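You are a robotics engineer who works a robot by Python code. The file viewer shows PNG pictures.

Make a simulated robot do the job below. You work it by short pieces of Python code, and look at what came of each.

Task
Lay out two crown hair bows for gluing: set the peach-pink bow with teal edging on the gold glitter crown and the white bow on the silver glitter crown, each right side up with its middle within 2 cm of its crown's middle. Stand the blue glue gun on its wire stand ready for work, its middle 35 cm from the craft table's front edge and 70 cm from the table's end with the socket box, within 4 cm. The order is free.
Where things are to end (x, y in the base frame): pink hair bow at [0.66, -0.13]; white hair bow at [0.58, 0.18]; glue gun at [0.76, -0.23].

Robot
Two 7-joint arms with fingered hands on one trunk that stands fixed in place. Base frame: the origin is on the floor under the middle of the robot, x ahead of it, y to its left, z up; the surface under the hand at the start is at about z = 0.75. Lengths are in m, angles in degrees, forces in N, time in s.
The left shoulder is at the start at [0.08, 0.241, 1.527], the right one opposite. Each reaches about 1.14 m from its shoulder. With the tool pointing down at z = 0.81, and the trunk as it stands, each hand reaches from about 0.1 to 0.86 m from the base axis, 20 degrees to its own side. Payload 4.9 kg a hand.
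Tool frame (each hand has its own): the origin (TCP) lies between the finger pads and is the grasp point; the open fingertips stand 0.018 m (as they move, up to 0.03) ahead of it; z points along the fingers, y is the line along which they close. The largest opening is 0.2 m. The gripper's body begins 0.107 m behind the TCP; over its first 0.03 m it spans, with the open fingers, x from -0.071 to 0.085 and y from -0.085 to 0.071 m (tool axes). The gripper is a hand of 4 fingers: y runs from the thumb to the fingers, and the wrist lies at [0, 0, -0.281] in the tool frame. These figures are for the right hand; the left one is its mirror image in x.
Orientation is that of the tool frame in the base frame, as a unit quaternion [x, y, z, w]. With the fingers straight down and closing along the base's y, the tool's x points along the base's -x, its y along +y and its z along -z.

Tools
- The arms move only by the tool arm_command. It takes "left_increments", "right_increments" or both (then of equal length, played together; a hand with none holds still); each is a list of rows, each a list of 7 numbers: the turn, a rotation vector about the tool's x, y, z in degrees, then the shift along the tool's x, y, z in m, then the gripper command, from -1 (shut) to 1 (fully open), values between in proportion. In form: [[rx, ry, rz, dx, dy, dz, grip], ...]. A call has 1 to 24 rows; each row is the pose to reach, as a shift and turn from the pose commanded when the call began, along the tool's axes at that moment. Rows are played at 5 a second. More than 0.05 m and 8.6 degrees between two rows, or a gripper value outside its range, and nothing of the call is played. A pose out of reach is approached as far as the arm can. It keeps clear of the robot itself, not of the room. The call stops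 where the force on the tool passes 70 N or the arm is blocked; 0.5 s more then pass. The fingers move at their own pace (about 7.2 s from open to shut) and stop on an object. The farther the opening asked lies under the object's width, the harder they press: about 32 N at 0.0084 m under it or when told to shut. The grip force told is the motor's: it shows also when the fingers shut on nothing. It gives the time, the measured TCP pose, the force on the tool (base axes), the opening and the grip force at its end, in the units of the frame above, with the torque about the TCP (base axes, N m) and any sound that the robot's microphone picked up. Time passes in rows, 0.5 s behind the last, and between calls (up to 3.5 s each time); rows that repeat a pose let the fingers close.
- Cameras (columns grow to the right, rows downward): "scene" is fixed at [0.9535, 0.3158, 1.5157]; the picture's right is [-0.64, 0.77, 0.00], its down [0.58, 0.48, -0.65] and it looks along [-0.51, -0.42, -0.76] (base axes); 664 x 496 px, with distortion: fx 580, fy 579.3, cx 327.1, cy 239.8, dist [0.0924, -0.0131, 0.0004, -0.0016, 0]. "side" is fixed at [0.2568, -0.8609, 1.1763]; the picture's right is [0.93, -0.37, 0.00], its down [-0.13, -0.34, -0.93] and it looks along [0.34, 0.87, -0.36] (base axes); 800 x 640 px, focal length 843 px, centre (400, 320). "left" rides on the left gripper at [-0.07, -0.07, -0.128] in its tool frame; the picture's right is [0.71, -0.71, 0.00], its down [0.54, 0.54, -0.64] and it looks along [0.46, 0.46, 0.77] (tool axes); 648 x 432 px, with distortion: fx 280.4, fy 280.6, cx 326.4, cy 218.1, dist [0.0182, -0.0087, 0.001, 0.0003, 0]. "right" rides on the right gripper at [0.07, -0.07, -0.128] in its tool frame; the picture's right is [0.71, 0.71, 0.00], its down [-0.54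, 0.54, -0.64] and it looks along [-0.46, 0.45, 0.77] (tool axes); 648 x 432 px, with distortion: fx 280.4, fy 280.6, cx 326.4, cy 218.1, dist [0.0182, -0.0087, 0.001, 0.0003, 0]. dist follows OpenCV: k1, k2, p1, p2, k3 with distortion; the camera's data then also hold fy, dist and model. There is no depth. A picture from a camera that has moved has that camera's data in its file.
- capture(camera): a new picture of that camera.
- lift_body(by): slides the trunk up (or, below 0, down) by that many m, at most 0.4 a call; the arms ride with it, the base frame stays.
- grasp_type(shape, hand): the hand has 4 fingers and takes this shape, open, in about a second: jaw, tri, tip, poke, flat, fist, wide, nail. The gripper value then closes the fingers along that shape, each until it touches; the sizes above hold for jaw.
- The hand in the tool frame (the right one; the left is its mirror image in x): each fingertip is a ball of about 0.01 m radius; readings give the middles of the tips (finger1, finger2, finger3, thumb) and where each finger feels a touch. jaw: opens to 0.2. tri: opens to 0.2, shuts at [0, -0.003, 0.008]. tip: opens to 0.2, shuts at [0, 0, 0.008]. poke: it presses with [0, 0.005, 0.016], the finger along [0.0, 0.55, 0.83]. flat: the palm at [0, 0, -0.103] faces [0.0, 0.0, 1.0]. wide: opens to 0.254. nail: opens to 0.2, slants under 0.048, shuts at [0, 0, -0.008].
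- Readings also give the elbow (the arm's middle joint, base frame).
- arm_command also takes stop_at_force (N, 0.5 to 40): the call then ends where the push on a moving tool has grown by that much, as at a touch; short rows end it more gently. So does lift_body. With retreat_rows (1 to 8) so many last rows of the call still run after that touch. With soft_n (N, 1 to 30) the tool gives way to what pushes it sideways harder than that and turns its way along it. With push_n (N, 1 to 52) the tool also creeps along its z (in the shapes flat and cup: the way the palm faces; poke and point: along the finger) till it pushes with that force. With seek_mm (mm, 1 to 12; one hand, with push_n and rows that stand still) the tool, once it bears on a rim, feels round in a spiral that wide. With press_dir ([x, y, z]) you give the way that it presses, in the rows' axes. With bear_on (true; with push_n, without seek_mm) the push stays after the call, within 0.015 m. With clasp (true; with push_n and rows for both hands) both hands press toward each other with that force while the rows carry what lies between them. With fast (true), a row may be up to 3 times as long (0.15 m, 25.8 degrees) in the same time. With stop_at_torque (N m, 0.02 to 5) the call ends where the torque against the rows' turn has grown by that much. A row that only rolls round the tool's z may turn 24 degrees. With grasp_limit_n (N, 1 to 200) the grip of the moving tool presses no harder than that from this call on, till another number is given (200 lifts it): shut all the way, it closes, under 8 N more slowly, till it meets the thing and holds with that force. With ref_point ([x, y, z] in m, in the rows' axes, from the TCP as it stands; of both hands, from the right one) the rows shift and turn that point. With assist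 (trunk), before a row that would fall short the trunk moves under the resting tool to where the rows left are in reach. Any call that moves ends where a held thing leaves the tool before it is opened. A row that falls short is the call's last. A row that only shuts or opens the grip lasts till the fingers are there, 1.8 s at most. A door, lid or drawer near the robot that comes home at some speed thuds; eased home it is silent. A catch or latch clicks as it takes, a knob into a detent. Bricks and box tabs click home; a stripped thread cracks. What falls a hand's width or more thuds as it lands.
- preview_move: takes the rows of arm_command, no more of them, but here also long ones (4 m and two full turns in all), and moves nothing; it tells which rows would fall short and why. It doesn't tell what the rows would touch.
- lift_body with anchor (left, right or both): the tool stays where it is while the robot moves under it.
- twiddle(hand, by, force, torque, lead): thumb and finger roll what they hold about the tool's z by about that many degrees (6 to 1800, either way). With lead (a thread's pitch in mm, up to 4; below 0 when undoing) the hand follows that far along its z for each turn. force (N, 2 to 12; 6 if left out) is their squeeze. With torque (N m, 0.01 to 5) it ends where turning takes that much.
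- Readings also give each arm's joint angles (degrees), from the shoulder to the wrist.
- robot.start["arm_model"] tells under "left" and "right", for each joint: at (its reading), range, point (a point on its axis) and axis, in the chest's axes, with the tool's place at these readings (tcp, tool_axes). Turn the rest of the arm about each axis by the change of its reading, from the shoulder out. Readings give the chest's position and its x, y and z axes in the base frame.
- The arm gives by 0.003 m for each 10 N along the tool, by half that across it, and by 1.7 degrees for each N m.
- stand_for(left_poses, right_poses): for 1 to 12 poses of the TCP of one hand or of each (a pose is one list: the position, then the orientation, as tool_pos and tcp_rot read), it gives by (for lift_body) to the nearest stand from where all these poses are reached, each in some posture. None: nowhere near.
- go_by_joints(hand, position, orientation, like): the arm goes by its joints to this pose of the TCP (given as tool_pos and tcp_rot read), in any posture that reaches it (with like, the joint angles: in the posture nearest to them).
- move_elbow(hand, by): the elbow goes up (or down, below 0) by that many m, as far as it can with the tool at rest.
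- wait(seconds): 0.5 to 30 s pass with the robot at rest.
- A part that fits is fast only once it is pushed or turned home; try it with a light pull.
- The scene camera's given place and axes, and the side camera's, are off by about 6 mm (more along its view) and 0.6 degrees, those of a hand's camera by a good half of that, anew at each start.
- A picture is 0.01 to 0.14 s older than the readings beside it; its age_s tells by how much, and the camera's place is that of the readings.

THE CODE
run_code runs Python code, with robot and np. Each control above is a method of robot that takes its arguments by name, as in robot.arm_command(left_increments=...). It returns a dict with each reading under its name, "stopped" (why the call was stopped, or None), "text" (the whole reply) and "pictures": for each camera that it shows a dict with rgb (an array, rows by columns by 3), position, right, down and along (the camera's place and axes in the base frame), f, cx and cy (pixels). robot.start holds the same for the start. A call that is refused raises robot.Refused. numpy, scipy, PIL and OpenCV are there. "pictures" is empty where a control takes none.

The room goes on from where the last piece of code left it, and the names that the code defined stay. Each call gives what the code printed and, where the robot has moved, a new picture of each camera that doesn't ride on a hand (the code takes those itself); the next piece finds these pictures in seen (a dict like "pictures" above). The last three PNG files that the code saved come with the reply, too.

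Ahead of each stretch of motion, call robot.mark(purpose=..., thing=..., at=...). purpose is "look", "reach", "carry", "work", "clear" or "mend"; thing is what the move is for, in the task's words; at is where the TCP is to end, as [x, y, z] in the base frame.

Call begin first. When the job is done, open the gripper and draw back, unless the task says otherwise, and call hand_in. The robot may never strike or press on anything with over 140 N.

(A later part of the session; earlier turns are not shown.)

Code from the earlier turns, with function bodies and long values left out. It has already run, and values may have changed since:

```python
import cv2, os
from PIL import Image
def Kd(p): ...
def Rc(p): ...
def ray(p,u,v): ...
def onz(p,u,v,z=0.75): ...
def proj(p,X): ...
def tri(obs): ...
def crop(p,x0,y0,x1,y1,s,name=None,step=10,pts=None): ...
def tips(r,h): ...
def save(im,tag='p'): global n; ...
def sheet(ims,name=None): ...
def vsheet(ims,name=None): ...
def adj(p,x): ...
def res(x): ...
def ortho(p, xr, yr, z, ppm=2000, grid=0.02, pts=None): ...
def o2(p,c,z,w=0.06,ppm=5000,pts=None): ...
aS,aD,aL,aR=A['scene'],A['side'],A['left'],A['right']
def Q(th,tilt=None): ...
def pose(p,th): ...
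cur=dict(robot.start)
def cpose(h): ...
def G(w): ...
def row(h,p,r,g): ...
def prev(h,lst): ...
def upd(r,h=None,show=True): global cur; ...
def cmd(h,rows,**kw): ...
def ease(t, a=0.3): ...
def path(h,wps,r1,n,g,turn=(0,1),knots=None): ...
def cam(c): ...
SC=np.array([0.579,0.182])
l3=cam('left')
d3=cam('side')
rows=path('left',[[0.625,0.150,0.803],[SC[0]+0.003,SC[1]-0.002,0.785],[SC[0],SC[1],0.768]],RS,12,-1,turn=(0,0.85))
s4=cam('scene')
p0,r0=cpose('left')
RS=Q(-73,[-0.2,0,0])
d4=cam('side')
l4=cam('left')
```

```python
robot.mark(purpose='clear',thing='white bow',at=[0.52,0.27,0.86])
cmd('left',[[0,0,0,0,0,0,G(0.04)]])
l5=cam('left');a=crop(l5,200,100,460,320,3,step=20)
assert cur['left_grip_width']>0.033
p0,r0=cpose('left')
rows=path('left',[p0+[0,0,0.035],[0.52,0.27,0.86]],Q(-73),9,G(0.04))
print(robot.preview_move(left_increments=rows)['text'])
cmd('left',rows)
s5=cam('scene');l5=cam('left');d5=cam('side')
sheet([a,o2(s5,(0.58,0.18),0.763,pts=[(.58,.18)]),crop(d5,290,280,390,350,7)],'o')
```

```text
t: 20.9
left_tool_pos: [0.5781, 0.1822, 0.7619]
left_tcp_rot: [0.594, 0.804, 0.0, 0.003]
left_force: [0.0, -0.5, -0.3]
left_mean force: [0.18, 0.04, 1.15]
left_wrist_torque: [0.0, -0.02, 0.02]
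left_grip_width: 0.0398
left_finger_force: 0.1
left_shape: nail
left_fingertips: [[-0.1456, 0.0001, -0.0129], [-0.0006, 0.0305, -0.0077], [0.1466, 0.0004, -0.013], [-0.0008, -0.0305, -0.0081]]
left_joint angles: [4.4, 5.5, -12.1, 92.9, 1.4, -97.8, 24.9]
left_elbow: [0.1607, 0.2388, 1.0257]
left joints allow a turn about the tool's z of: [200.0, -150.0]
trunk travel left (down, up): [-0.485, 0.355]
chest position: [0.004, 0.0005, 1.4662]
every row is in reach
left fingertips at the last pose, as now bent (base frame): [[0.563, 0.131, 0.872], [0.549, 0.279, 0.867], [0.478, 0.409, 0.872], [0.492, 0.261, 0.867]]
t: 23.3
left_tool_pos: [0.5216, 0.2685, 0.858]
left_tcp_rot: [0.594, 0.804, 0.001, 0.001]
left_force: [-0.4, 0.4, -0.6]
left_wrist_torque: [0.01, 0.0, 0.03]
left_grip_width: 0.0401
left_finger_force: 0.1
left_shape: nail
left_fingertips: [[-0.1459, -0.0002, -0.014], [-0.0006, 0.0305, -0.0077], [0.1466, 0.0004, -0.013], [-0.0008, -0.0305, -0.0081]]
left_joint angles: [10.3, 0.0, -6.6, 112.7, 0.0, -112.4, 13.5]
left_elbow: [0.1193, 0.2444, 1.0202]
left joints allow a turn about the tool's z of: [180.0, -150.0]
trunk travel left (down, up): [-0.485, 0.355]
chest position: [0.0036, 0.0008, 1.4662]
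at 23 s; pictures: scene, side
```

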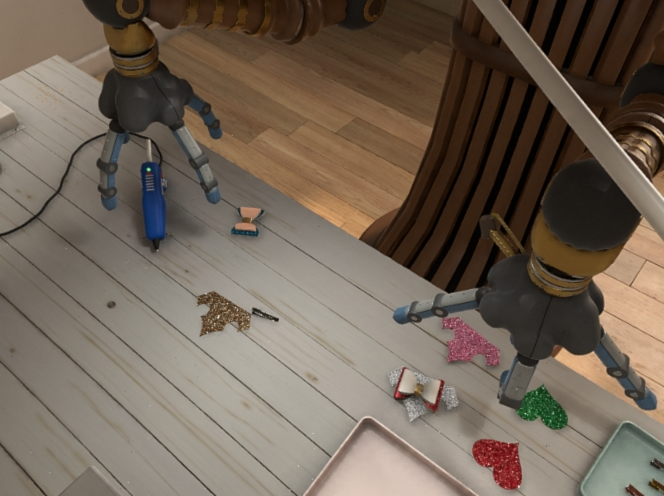

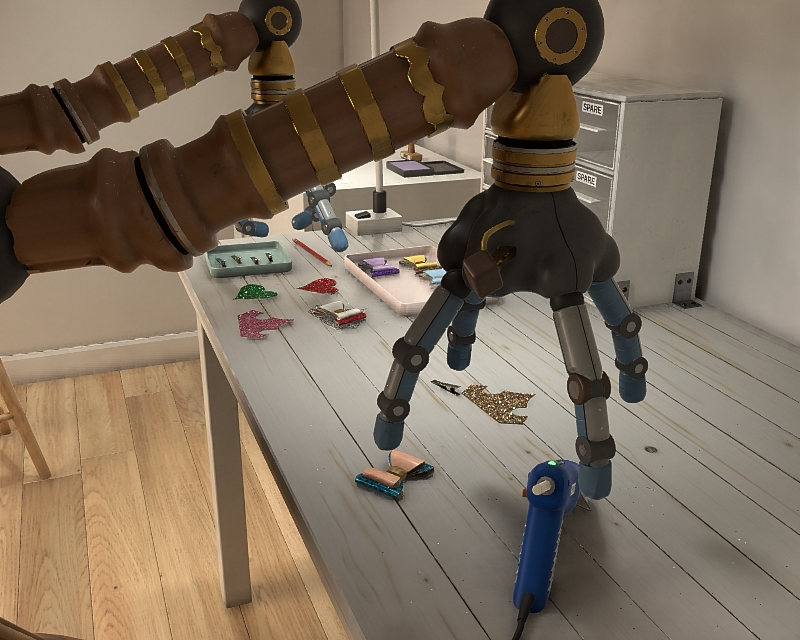

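View /workdir/runs/start0/o20.png

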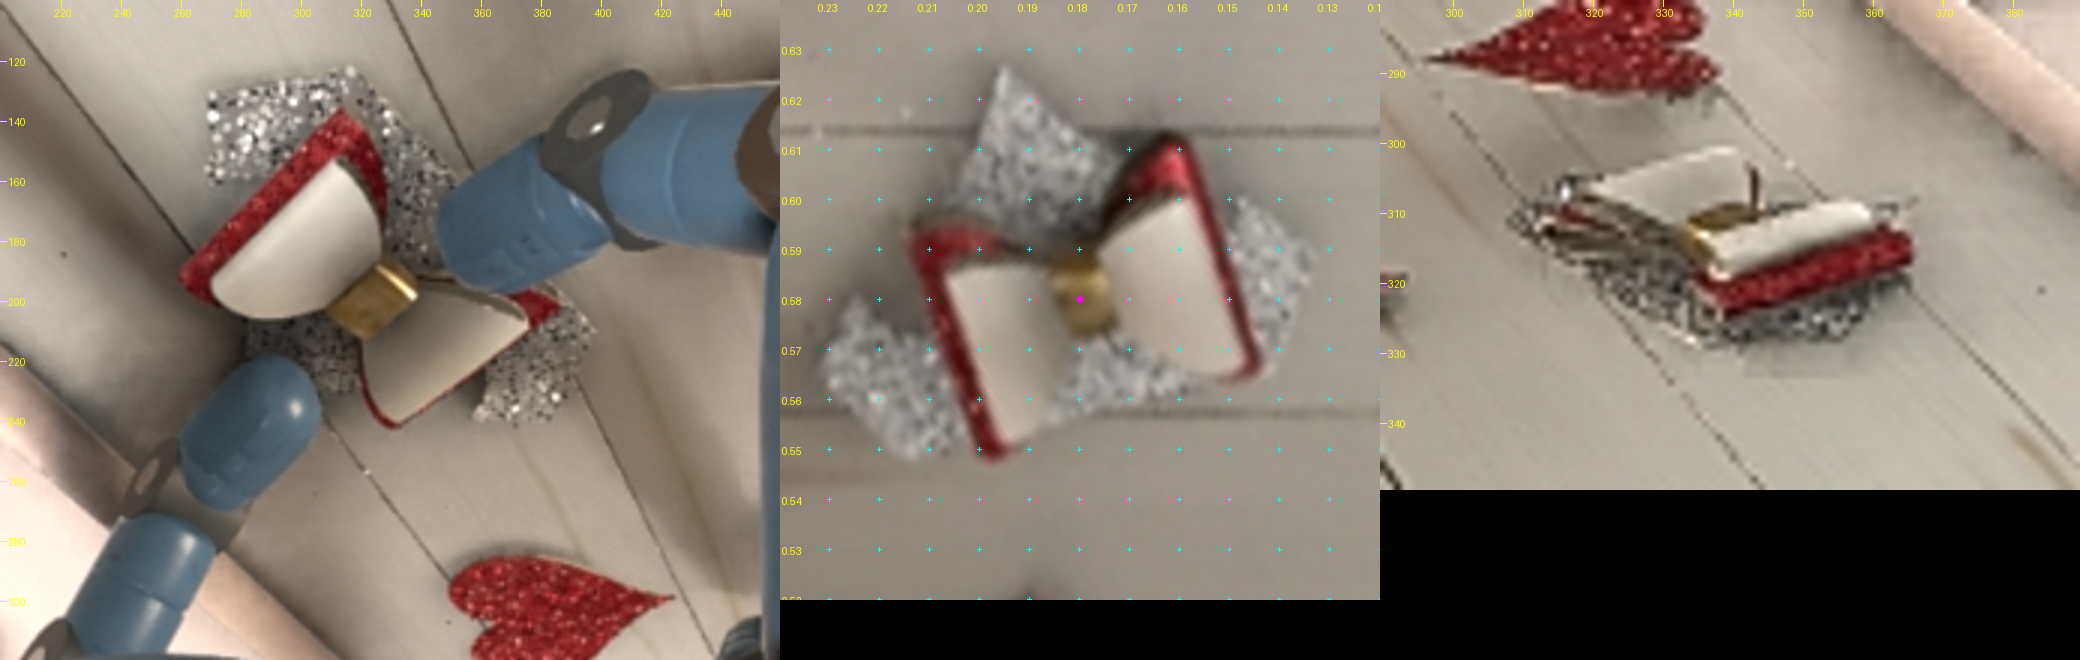

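```python
import time
r1=cam('right');time.sleep(1)
save(crop(r1,0,0,648,432,2,step=20))
save(crop(r1,210,0,370,230,5))
```

```text
at 23 s; pictures: p21.png, p22.png
```

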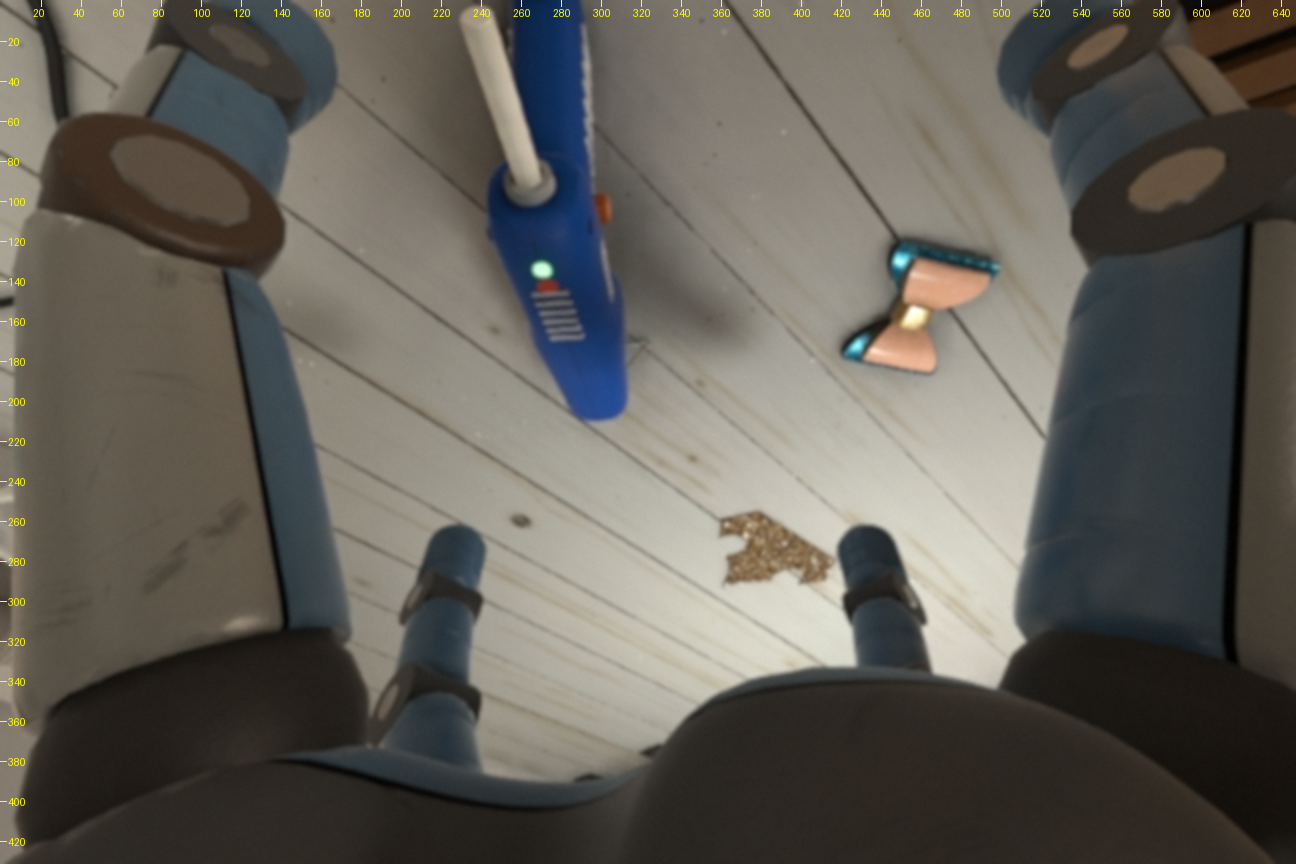

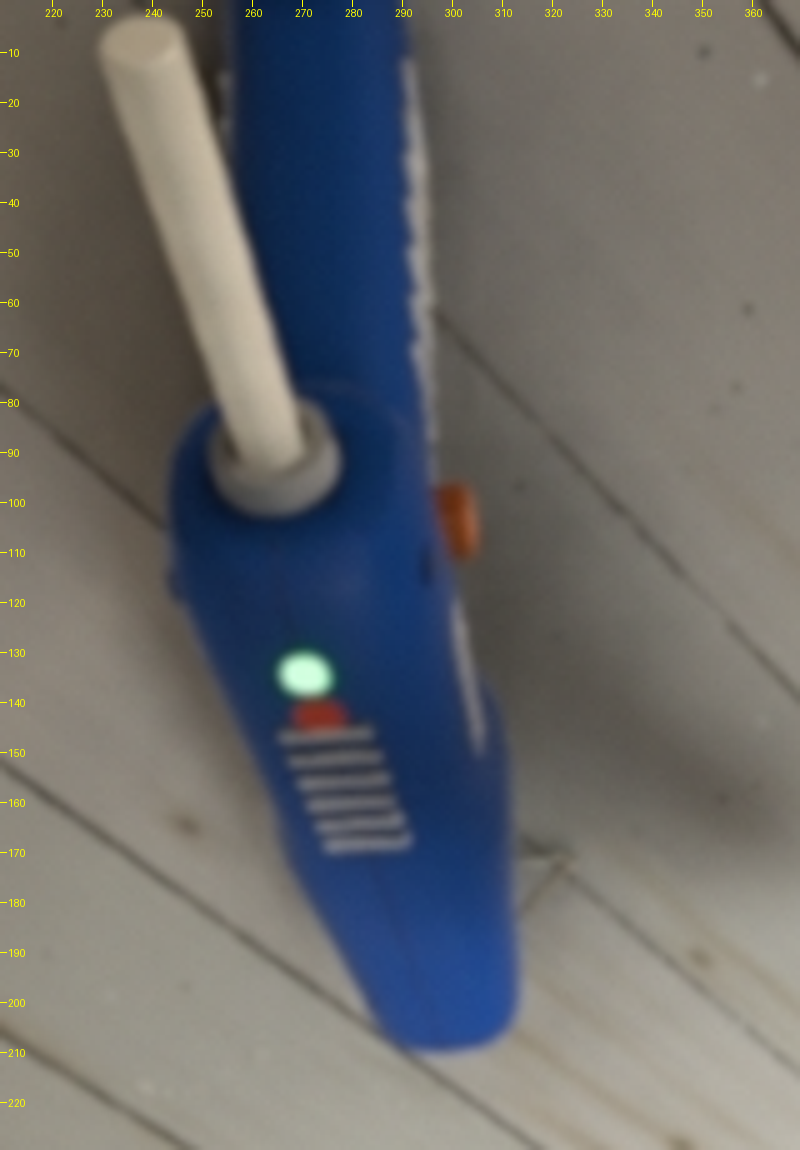

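```python
PB=np.array([0.502,-0.2305])
robot.mark(purpose='reach',thing='peach-pink bow',at=[PB[0],PB[1],0.768])
upd(robot.grasp_type(shape='tip',hand='right'),'right')
rows=path('right',[[0.552,-0.320,0.888],[0.515,-0.255,0.878],[PB[0],PB[1],0.80]],Q(34),24,G(0.036),turn=(0,0.8))
pv=robot.preview_move(right_increments=rows)['text'];print(pv)
assert 'every row' in pv
cmd('right',rows)
tp=tips(cur,'right');print(tp)
r2=cam('right');d2=cam('side')
save(crop(r2,0,0,648,432,2,step=20,pts=np.vstack([proj(r2,tp),proj(r2,[[PB[0],PB[1],.761]])])))
sheet([o2(r2,PB,0.761,pts=[PB]),crop(d2,300,340,500,520,4)],'o');time.sleep(1)
```

```text
t: 24.2
right_tool_pos: [0.5618, -0.3398, 0.8708]
right_tcp_rot: [0.0, 1.0, 0.0, -0.001]
right_force: [0.4, 0.2, -0.6]
right_wrist_torque: [0.01, 0.0, 0.03]
right_grip_width: 0.2002
right_finger_force: 0.1
right_shape: tip
right_fingertips: [[0.1429, 0.0009, -0.0109], [0.0001, 0.1097, 0.0075], [-0.1426, -0.0001, -0.0109], [0.0001, -0.1094, 0.0083]]
right_joint angles: [8.4, 6.9, 3.6, 106.4, -0.4, -113.2, -102.1]
right_elbow: [0.1751, -0.2576, 1.0277]
trunk travel left (down, up): [-0.485, 0.355]
chest position: [0.0037, 0.0008, 1.4662]
every row is in reach
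right fingertips at the last pose, as now bent (base frame): [[0.384, -0.311, 0.811], [0.442, -0.14, 0.793], [0.621, -0.151, 0.812], [0.564, -0.322, 0.793]]
t: 34.6
right_tool_pos: [0.502, -0.2315, 0.8008]
right_tcp_rot: [-0.291, 0.957, 0.0, 0.0]
right_force: [-0.2, 0.4, -0.2]
right_wrist_torque: [0.02, 0.05, -0.02]
right_grip_width: 0.0362
right_finger_force: 0.0
right_shape: tip
right_fingertips: [[0.1449, 0.0, -0.0123], [-0.0003, 0.0261, 0.0079], [-0.1452, -0.0002, -0.0119], [0.0003, -0.0282, 0.0085]]
right_joint angles: [72.1, 45.8, -115.5, 108.9, 40.2, -86.1, -74.9]
right_elbow: [0.2102, -0.5229, 1.1434]
right joints allow a turn about the tool's z of: [280.0, -130.0]
trunk travel left (down, up): [-0.485, 0.355]
chest position: [0.0043, -0.0017, 1.4668]
[[ 0.3816 -0.3122  0.8131]
 [ 0.4877 -0.2097  0.7929]
 [ 0.6227 -0.1508  0.8127]
 [ 0.5174 -0.2551  0.7923]]
at 35 s; pictures: scene, side, p23.png, o24.png
```

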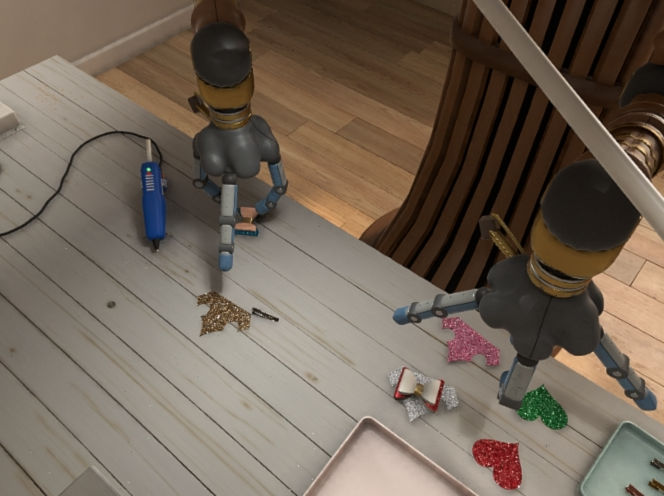

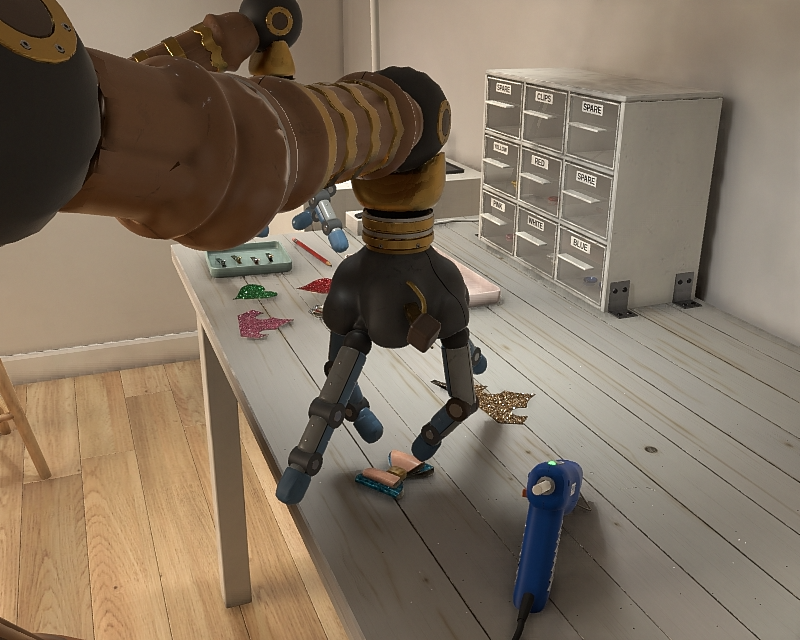

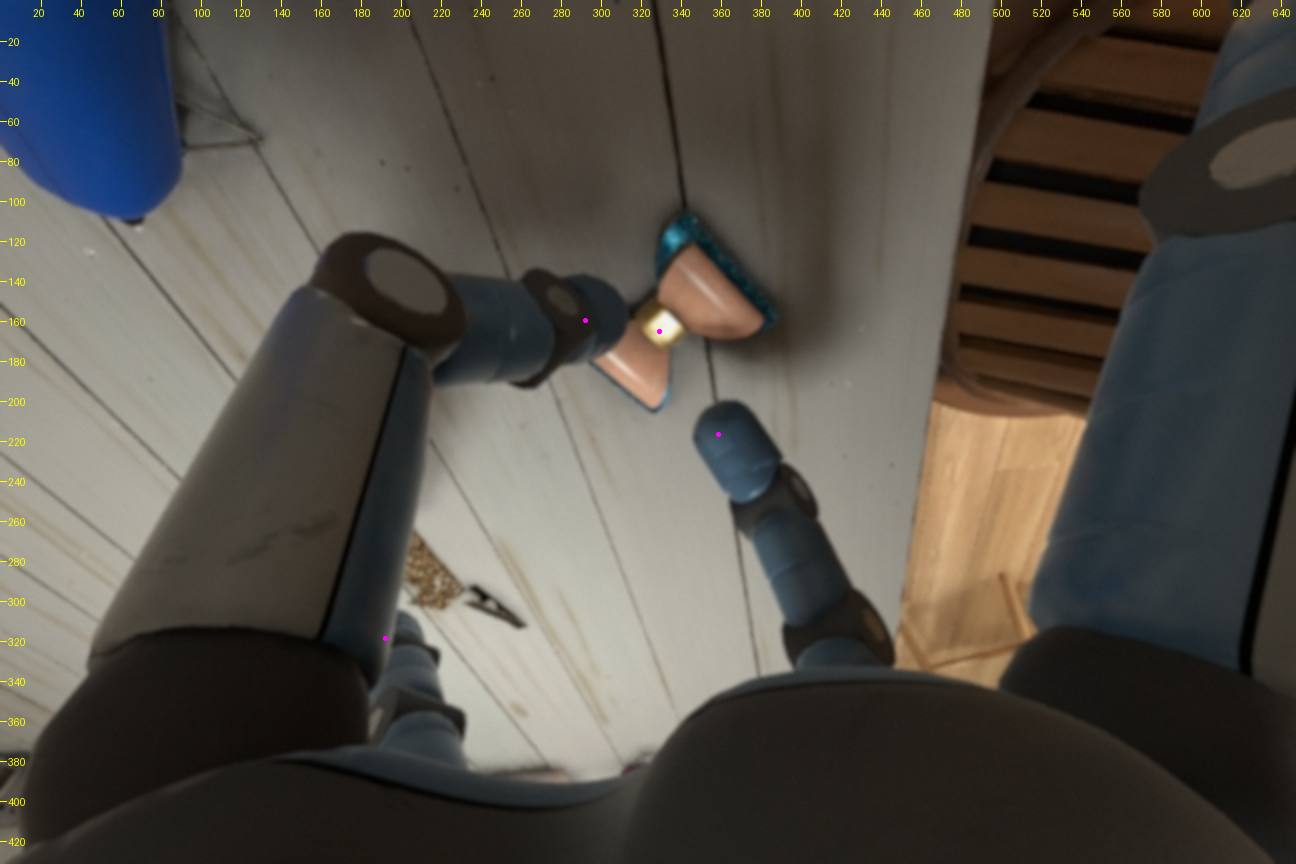

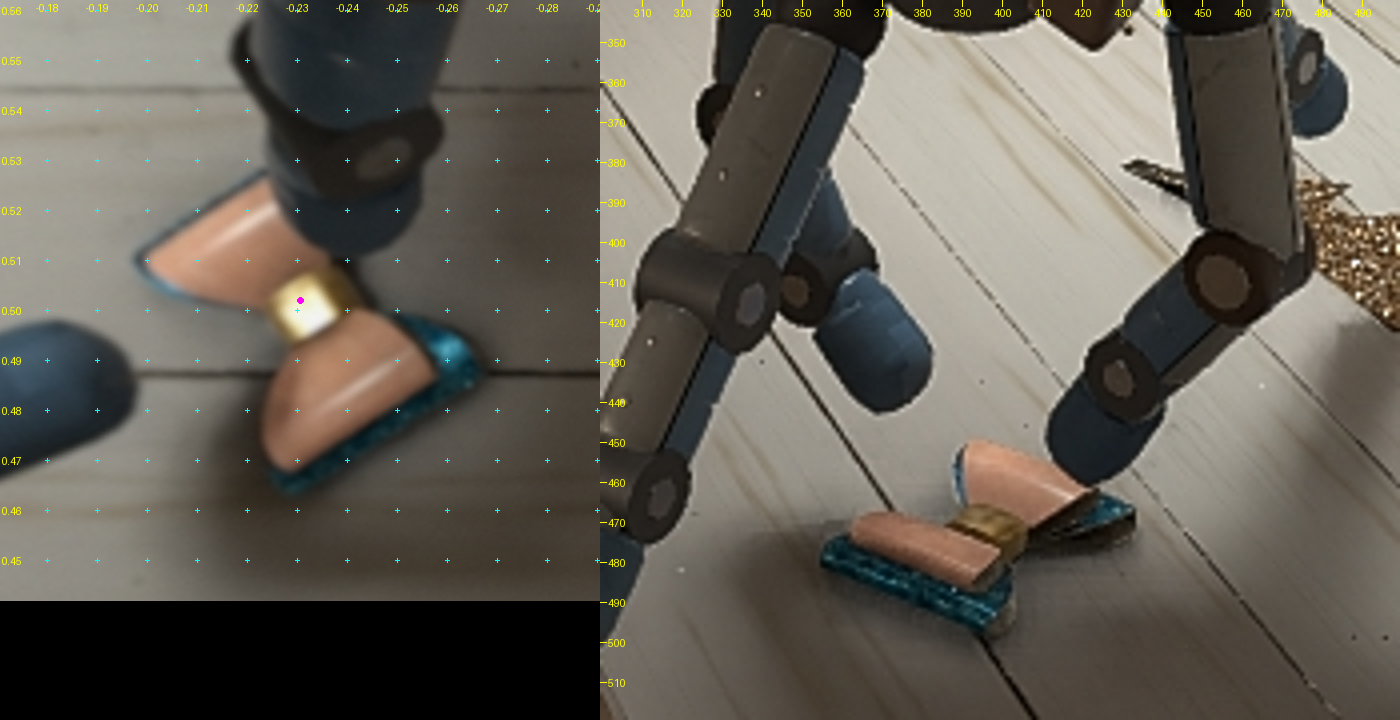

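```python
PB=np.array([0.5012,-0.2302])
cmd('right',[row('right',[PB[0],PB[1],z],Q(34),G(0.036)) for z in (0.795,0.787,0.779,0.773,0.769,0.7675)],stop_at_force=3)
print(tips(cur,'right'))
cmd('right',[[0,0,0,0,0,0,-1]]*2,grasp_limit_n=5)
print(tips(cur,'right'))
a=crop(cam('side'),320,400,480,520,5);b=crop(cam('right'),230,100,430,300,3,step=20)
GC=np.array([0.663,-0.129])
if cur['right_grip_width']>0.008 and cur['right_finger_force']>2:
    robot.mark(purpose='carry',thing='peach-pink bow',at=[GC[0],GC[1],0.77])
    p0,r0=cpose('right');zgrip=p0[2]
    cmd('right',[row('right',p0+[0,0,dz],r0,-1) for dz in (0.006,0.014,0.022,0.032)])
sheet([a,b,crop(cam('side'),320,380,480,500,5)],'o');time.sleep(1)
```

```text
t: 36.8
right_tool_pos: [0.5009, -0.2287, 0.7685]
right_tcp_rot: [-0.291, 0.957, 0.0, 0.0]
right_force: [0.8, 0.6, 0.7]
right_wrist_torque: [0.03, 0.05, 0.04]
right_grip_width: 0.0363
right_finger_force: 0.1
right_shape: tip
right_fingertips: [[0.1449, 0.0, -0.0123], [-0.0003, 0.0261, 0.0079], [-0.1452, -0.0002, -0.0119], [0.0003, -0.0282, 0.0085]]
right_joint angles: [71.6, 44.5, -117.1, 105.1, 38.8, -82.8, -75.5]
right_elbow: [0.2099, -0.5133, 1.1352]
right joints allow a turn about the tool's z of: [280.0, -130.0]
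trunk travel left (down, up): [-0.485, 0.355]
chest position: [0.0044, -0.0017, 1.4667]
stopped in row 6 (right hand): the force on the tool changed by as much as was asked; the commanded pose now lies on the row's line, as far along as the tool got
[[ 0.3805 -0.3094  0.7808]
 [ 0.4866 -0.2069  0.7606]
 [ 0.6216 -0.148   0.7804]
 [ 0.5163 -0.2523  0.76  ]]
t: 38.6
right_tool_pos: [0.5008, -0.2289, 0.7685]
right_tcp_rot: [-0.291, 0.957, 0.0, 0.0]
right_force: [0.8, 0.4, 1.0]
right_mean force: [-0.23, 0.29, 0.99]
right_wrist_torque: [0.02, 0.03, -0.03]
right_grip_width: 0.0111
right_finger_force: 4.9
right_shape: tip
right_fingertips: [[0.1353, 0.0, -0.004], [0.0005, 0.0146, 0.0084], [-0.1348, -0.0001, -0.0038], [0.0002, -0.0149, 0.0079]]
right_touch: [-, [-0.0007, 0.0076, 0.0108], -, [-0.0006, -0.0086, 0.0109]]
right_joint angles: [71.6, 44.5, -117.1, 105.1, 38.8, -82.8, -75.5]
right_elbow: [0.2119, -0.5129, 1.1364]
right joints allow a turn about the tool's z of: [280.0, -130.0]
trunk travel left (down, up): [-0.485, 0.355]
chest position: [0.0043, -0.0016, 1.4668]
[[ 0.3884 -0.3042  0.7725]
 [ 0.4923 -0.217   0.7601]
 [ 0.6128 -0.1539  0.7723]
 [ 0.5089 -0.2414  0.7606]]
t: 39.9
right_tool_pos: [0.5014, -0.2307, 0.8002]
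right_tcp_rot: [-0.291, 0.957, 0.0, 0.001]
right_force: [0.0, 0.6, 0.0]
right_wrist_torque: [0.0, -0.01, -0.01]
right_grip_width: 0.011
right_finger_force: 5.0
right_shape: tip
right_fingertips: [[0.1268, -0.0001, 0.002], [0.0005, 0.0146, 0.0084], [-0.1263, -0.0002, 0.0019], [-0.0002, -0.0141, 0.0073]]
right_touch: [-, [0.0001, 0.0073, 0.0113], -, [0.0003, -0.0068, 0.0104]]
right_joint angles: [71.9, 46.0, -115.8, 109.0, 40.4, -85.9, -74.4]
right_elbow: [0.2132, -0.5233, 1.1443]
right joints allow a turn about the tool's z of: [280.0, -130.0]
trunk travel left (down, up): [-0.485, 0.355]
chest position: [0.0043, -0.0017, 1.4668]
at 40 s; pictures: scene, side
```

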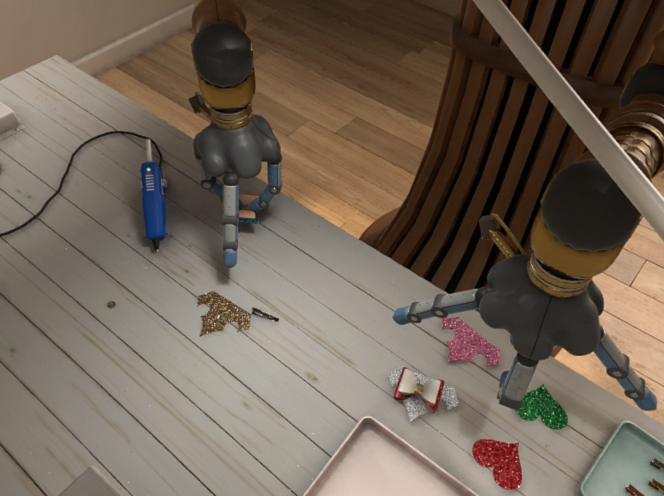

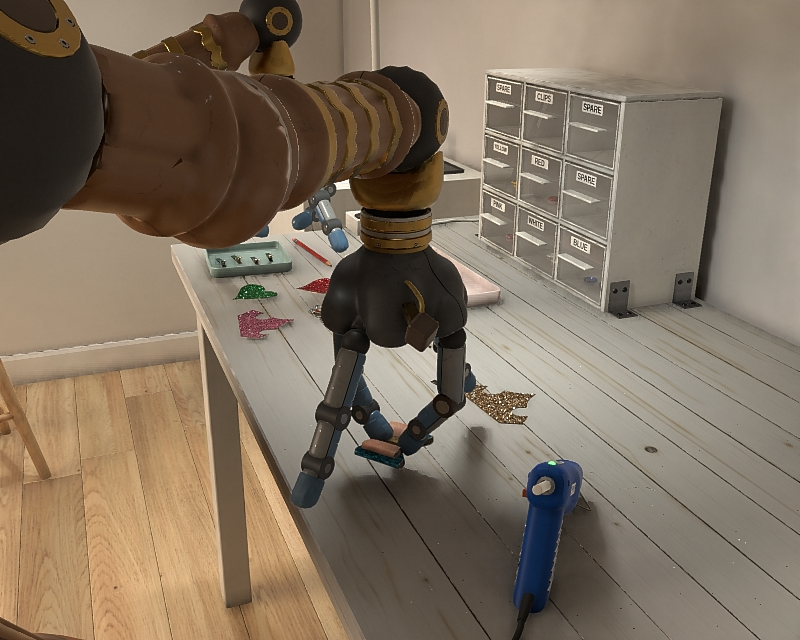

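```python
prev('right',[([GC[0],GC[1],.80],94.6),([GC[0],GC[1],.77],94.6),([.65,-.2,.87],94),([.595,-.355,.87],93),([.595,-.355,.81],93),([.68,-.29,.84],93),([.77,-.22,.81],93)])
rows=path('right',[[0.57,-0.187,0.808],[GC[0]-0.012,GC[1]-0.007,0.800],[GC[0],GC[1],0.779]],Q(94.6),13,-1,turn=(0,0.9))
pv=robot.preview_move(right_increments=rows)['text'];print(pv)
assert 'every row' in pv
cmd('right',rows)
a=crop(cam('side'),420,330,580,450,5)
if cur['stopped'] is None and cur['right_grip_width']>0.008:
    cmd('right',[row('right',[GC[0],GC[1],z],Q(94.6),-1) for z in (0.775,0.772,0.7698)],stop_at_force=2.5)
r3=cam('right')
sheet([a,crop(cam('side'),420,330,580,450,5),o2(r3,GC,0.762,pts=[(.66,-.13)])],'o');time.sleep(1)
```

```text
every row is in reach
right fingertips at the last pose, as now bent (base frame): [[0.778, -0.343, 0.809], [0.756, -0.218, 0.803], [0.763, -0.092, 0.809], [0.784, -0.217, 0.804]]
every row is in reach
right fingertips at the last pose, as now bent (base frame): [[0.674, -0.253, 0.778], [0.649, -0.128, 0.772], [0.652, -0.001, 0.778], [0.677, -0.126, 0.773]]
t: 42.9
right_tool_pos: [0.6612, -0.1269, 0.7809]
right_tcp_rot: [0.736, -0.677, 0.0, 0.0]
right_force: [0.1, 0.6, 0.3]
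right_wrist_torque: [-0.03, -0.07, 0.01]
right_grip_width: 0.011
right_finger_force: 4.9
right_shape: tip
right_fingertips: [[0.1268, -0.0001, 0.002], [0.0005, 0.0146, 0.0084], [-0.1263, -0.0002, 0.0019], [-0.0002, -0.0141, 0.0073]]
right_touch: [-, [0.0011, 0.0062, 0.0119], -, [-0.0001, -0.0067, 0.0105]]
right_joint angles: [35.2, 55.6, -103.7, 79.5, 56.7, -72.7, -131.1]
right_elbow: [0.3999, -0.4161, 1.2059]
right joints allow a turn about the tool's z of: [340.0, -50.0]
trunk travel left (down, up): [-0.485, 0.355]
chest position: [0.0058, 0.0009, 1.4673]
t: 44.4
right_tool_pos: [0.6649, -0.1294, 0.7712]
right_tcp_rot: [0.736, -0.677, 0.0, 0.0]
right_force: [-0.2, -1.4, 0.5]
right_wrist_torque: [-0.03, -0.01, -0.02]
right_grip_width: 0.011
right_finger_force: 5.0
right_shape: tip
right_fingertips: [[0.1268, -0.0001, 0.002], [-0.0003, 0.0128, 0.0068], [-0.1263, -0.0002, 0.0019], [-0.0002, -0.0141, 0.0073]]
right_touch: [-, [0.0004, 0.007, 0.0115], -, [-0.0006, -0.0067, 0.0099]]
right_joint angles: [34.9, 55.0, -103.7, 78.0, 56.5, -71.8, -131.9]
right_elbow: [0.3985, -0.4159, 1.201]
right joints allow a turn about the tool's z of: [340.0, -50.0]
trunk travel left (down, up): [-0.485, 0.355]
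chest position: [0.0058, 0.0009, 1.4673]
stopped in row 3 (right hand): the force on the tool changed by as much as was asked; the commanded pose now lies on the row's line, as far along as the tool got
at 44 s; pictures: scene, side
```

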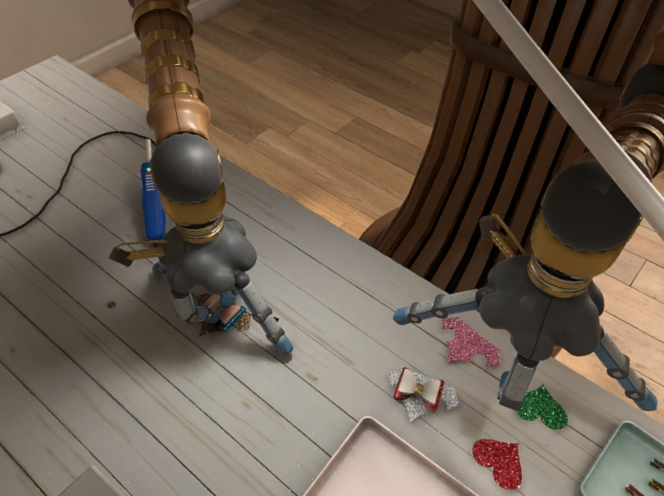

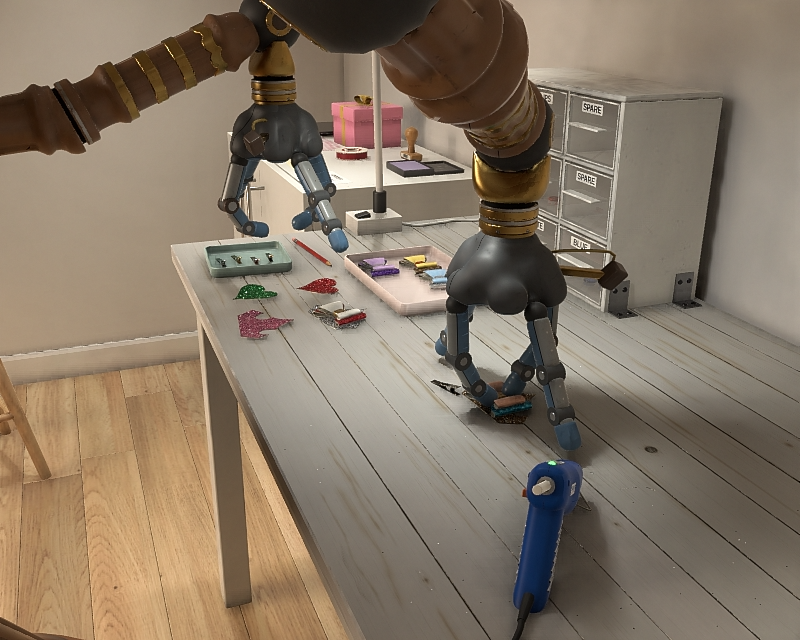

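View /workdir/runs/start0/o26.png

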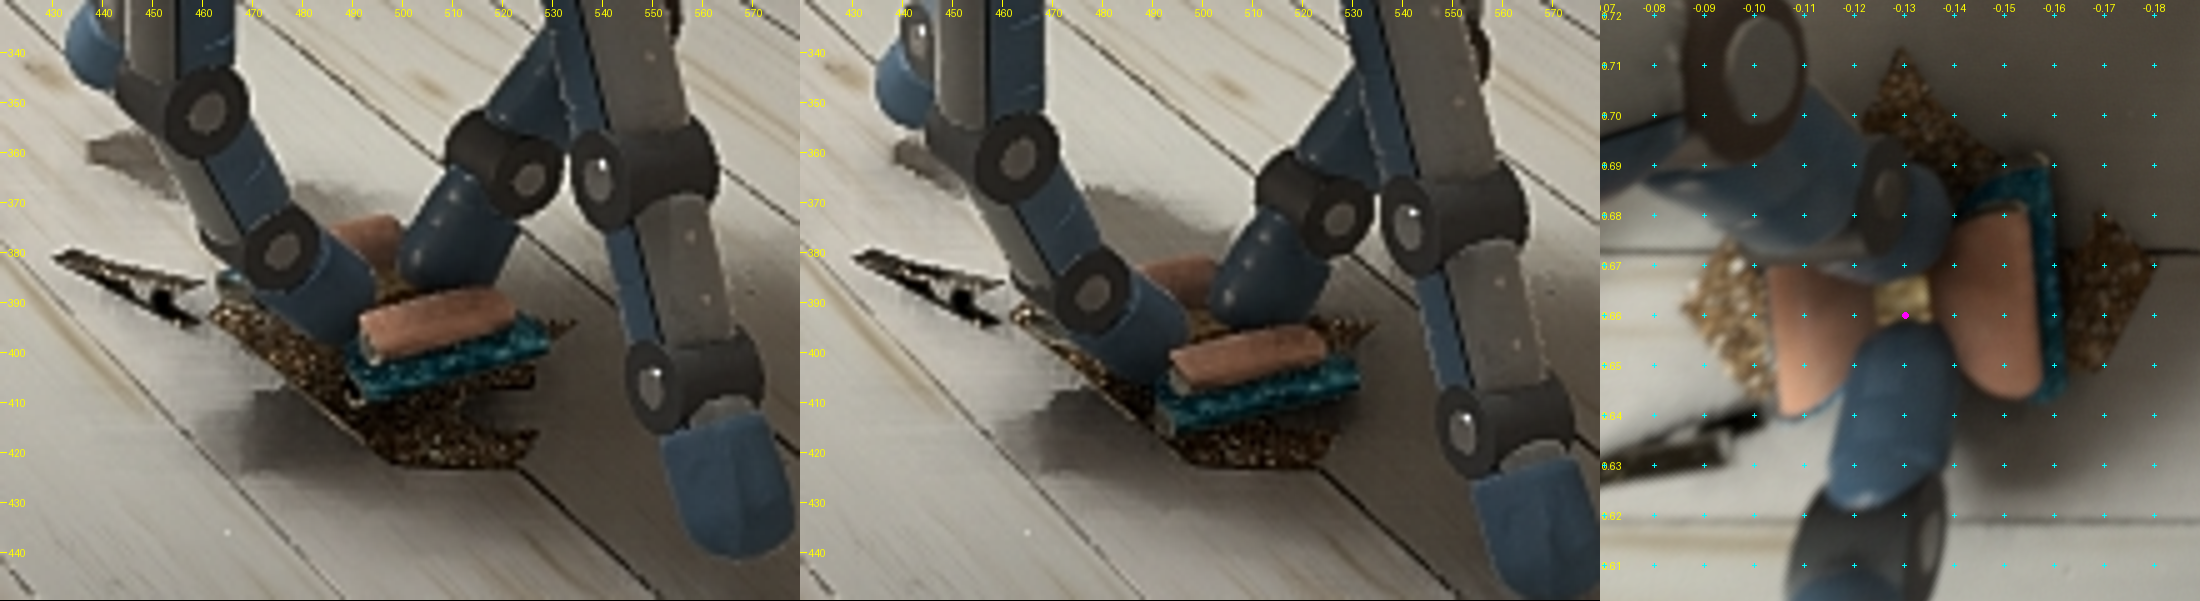

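```python
s5=s5
gp={'led':[(aD,551.3,462.3),(aS,148,169),(aR,282.4,102),(r1,270.5,134.5)],
'stick end':[(aD,536.3,489.5),(aS,147.8,139.5),(r1,237.5,7.5)],
'switch':[(aD,522.7,492),(aS,162.5,175),(aR,307,79.5),(r1,302.5,104)],
'lastvent':[(aS,149.8,189),(aR,290.7,133.7),(r1,282.7,168.3)],
'nozzle':[(aS,157,250.5),(aR,304.5,178.5),(r2,66,112)],
'footL':[(aR,325,146.5),(aS,172.5,235.5),(r1,324,171),(r2,130,68)],
}
GP={k:tri(v)[0] for k,v in gp.items()}
for k,v in gp.items():print(k,tri(v))
dv=GP['nozzle']-GP['stick end'];ang=np.degrees(np.arctan2(dv[1],dv[0]));print(ang,np.degrees(np.arctan2(dv[2],np.hypot(*dv[:2]))))
u=np.array([np.cos(np.radians(ang)),np.sin(np.radians(ang)),0]);nn=np.array([-u[1],u[0],0]);O=np.r_[GP['led'][:2],0]
for k,X in list(GP.items())+[('heel',onz(aD,531,612,.752)),('footR',onz(aD,590.5,509.5,.751))]: print(k,round((X-O)@u,4),round((X-O)@nn,4),X[2])
# visual hull of the blue body
def blue(p):
    x=cv2.GaussianBlur(p['rgb'],(3,3),0).astype(int);m=((x[...,2]-x[...,0]>14)&(x[...,2]>1.25*x[...,0])).astype(np.uint8)
    from scipy.ndimage import binary_fill_holes
    return binary_fill_holes(cv2.morphologyEx(m,cv2.MORPH_CLOSE,np.ones((5,5),np.uint8)))
ss=np.arange(-.09,.13,.001);ll=np.arange(-.03,.0301,.001);zz=np.arange(.75,.87,.001)
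SS,LL,ZZ=np.meshgrid(ss,ll,zz,indexing='ij')
X=O+SS.reshape(-1,1)*u+LL.reshape(-1,1)*nn+ZZ.reshape(-1,1)*np.array([0,0,1.])
ok=np.ones(len(X),bool)
for p in (aS,aD,aR,r1,r2):
    m=blue(p);idx=np.where(ok)[0];uv=np.round(proj(p,X[idx])).astype(int)
    ins=(uv[:,0]>=0)&(uv[:,0]<m.shape[1])&(uv[:,1]>=0)&(uv[:,1]<m.shape[0])
    ok[idx[ins]]=m[uv[ins,1],uv[ins,0]]
H=ok.reshape(SS.shape)
for s in np.arange(-.06,.111,.01):
    i=np.argmin(abs(ss-s));sl=H[i]
    if sl.any(): print(round(s,2),'lat',ll[sl.any(1)][[0,-1]],'z',zz[sl.any(0)][[0,-1]])
Wd=H.sum(1).T[::-1]
save(Image.fromarray(cv2.applyColorMap((Wd*7).clip(0,255).astype(np.uint8),cv2.COLORMAP_JET)).resize((len(ss)*5,len(zz)*5),0))
```

```text
led (array([ 0.5715, -0.3813,  0.8379]), [0.0004, 0.0003, 0.0008, 0.0013])
stick end (array([ 0.5311, -0.4264,  0.8509]), [0.0009, 0.0009, 0.001])
switch (array([ 0.552 , -0.3756,  0.8132]), [0.001, 0.0008, 0.0006, 0.0016])
lastvent (array([ 0.5924, -0.3573,  0.8222]), [0.0002, 0.001, 0.0011])
nozzle (array([ 0.6479, -0.2948,  0.7599]), [0.0008, 0.0019, 0.0015])
footL (array([ 0.6038, -0.306 ,  0.7513]), [0.0012, 0.0023, 0.0011, 0.0025])
48.40972724347303 -27.346755808796885
led 0.0 0.0 0.8379
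stick end -0.0605 0.0003 0.8509
switch -0.0087 0.0184 0.8132
lastvent 0.0318 0.0003 0.8222
nozzle 0.1154 0.0003 0.7599
footL 0.0778 0.0258 0.7513
heel -0.0697 -0.0047 0.752
footR 0.0784 -0.0264 0.751
-0.06 lat [-0.014  0.006] z [0.75  0.802]
-0.05 lat [-0.011  0.009] z [0.75  0.811]
-0.04 lat [-0.01  0.01] z [0.75  0.819]
-0.03 lat [-0.009  0.011] z [0.75  0.828]
-0.02 lat [-0.013  0.013] z [0.75  0.837]
-0.01 lat [-0.019  0.015] z [0.75  0.843]
0.0 lat [-0.019  0.016] z [0.75 0.84]
0.01 lat [-0.019  0.015] z [0.75  0.836]
0.02 lat [-0.019  0.019] z [0.75 0.83]
0.03 lat [-0.019  0.018] z [0.75  0.824]
0.04 lat [-0.018  0.019] z [0.75  0.818]
0.05 lat [-0.018  0.018] z [0.75  0.812]
0.06 lat [-0.017  0.017] z [0.75  0.807]
0.07 lat [-0.016  0.017] z [0.75  0.801]
0.08 lat [-0.015  0.015] z [0.75  0.795]
0.09 lat [-0.014  0.014] z [0.759 0.789]
0.1 lat [-0.01   0.012] z [0.77  0.782]
at 44 s; pictures: p27.png
```

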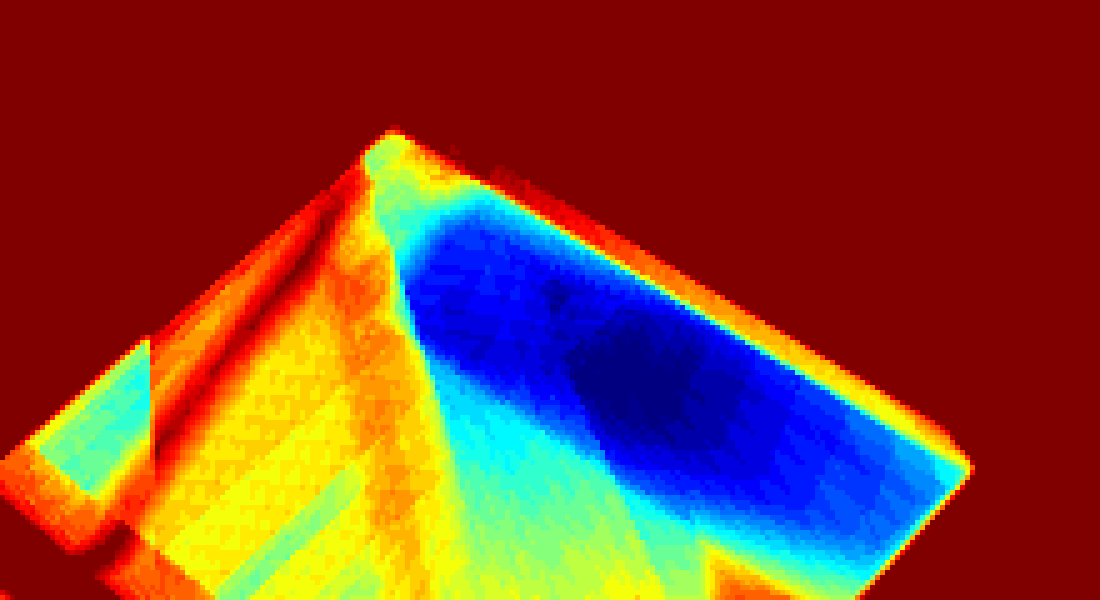

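```python
RG=Q(ang+45,15*nn);tz=RG.apply([0,0,1])
GG=O+0.046*u+[0,0,0.8007];GH=GG-0.055*tz
mid=O+0.02*u;GT=GG+np.r_[np.array([0.759,-0.231])-mid[:2],0]
print(GG,GH,GT,tz)
p0,r0=cpose('right')
prev('right',[([.66,-.145,.835],94.6),(GH,RG),(GG,RG),(GG+[0,0,.03],RG),(GT+[0,0,.03],RG),(GT-[0,0,.004],RG),(GT-0.06*tz,RG)])
robot.mark(purpose='clear',thing='peach-pink bow',at=[.66,-.145,.835])
cmd('right',[[0,0,0,0,0,0,G(0.036)]])
assert cur['right_grip_width']>0.03
p0,r0=cpose('right')
rows=path('right',[p0+[0,0,0.03],[.66,-.145,.835]],r0,6,G(0.036))
for r_ in rows[2:]: r_[6]=G(0.085)
cmd('right',rows)
r4=cam('right');d4=cam('side')
sheet([o2(r4,GC,0.762,pts=[(.66,-.13)]),crop(d4,420,330,580,450,5)],'o');time.sleep(1)
```

```text
[ 0.602  -0.3469  0.8007] [ 0.6115 -0.3362  0.8538] [ 0.7763 -0.2116  0.8007] [-0.1718 -0.1936 -0.9659]
every row is in reach
right fingertips at the last pose, as now bent (base frame): [[0.795, -0.324, 0.878], [0.772, -0.202, 0.853], [0.776, -0.077, 0.832], [0.799, -0.2, 0.848]]
t: 45.9
right_tool_pos: [0.6649, -0.1292, 0.7711]
right_tcp_rot: [0.736, -0.677, 0.001, -0.001]
right_force: [0.5, 0.0, 0.0]
right_mean force: [0.05, 0.02, 0.33]
right_wrist_torque: [-0.03, -0.02, 0.02]
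right_grip_width: 0.0371
right_finger_force: 0.0
right_shape: tip
right_fingertips: [[0.139, 0.0002, -0.0066], [0.0, 0.0275, 0.0088], [-0.1387, -0.0005, -0.0069], [0.0, -0.0271, 0.008]]
right_joint angles: [34.9, 55.0, -103.7, 78.1, 56.5, -71.8, -131.9]
right_elbow: [0.3985, -0.4159, 1.201]
right joints allow a turn about the tool's z of: [340.0, -50.0]
trunk travel left (down, up): [-0.485, 0.355]
chest position: [0.0058, 0.0009, 1.4673]
t: 47.4
right_tool_pos: [0.6598, -0.1434, 0.8345]
right_tcp_rot: [0.736, -0.677, 0.002, -0.002]
right_force: [0.0, -0.8, 0.3]
right_wrist_torque: [-0.01, -0.02, -0.03]
right_grip_width: 0.085
right_finger_force: 0.0
right_shape: tip
right_fingertips: [[0.1399, -0.0001, -0.0083], [0.0004, 0.0526, 0.0078], [-0.1437, -0.0002, -0.0121], [-0.0001, -0.0531, 0.0083]]
right_joint angles: [39.6, 58.5, -102.7, 87.4, 58.0, -77.5, -129.9]
right_elbow: [0.3966, -0.4515, 1.2255]
right joints allow a turn about the tool's z of: [340.0, -50.0]
trunk travel left (down, up): [-0.485, 0.355]
chest position: [0.0057, 0.0005, 1.4673]
at 47 s; pictures: scene, side, o28.png
```

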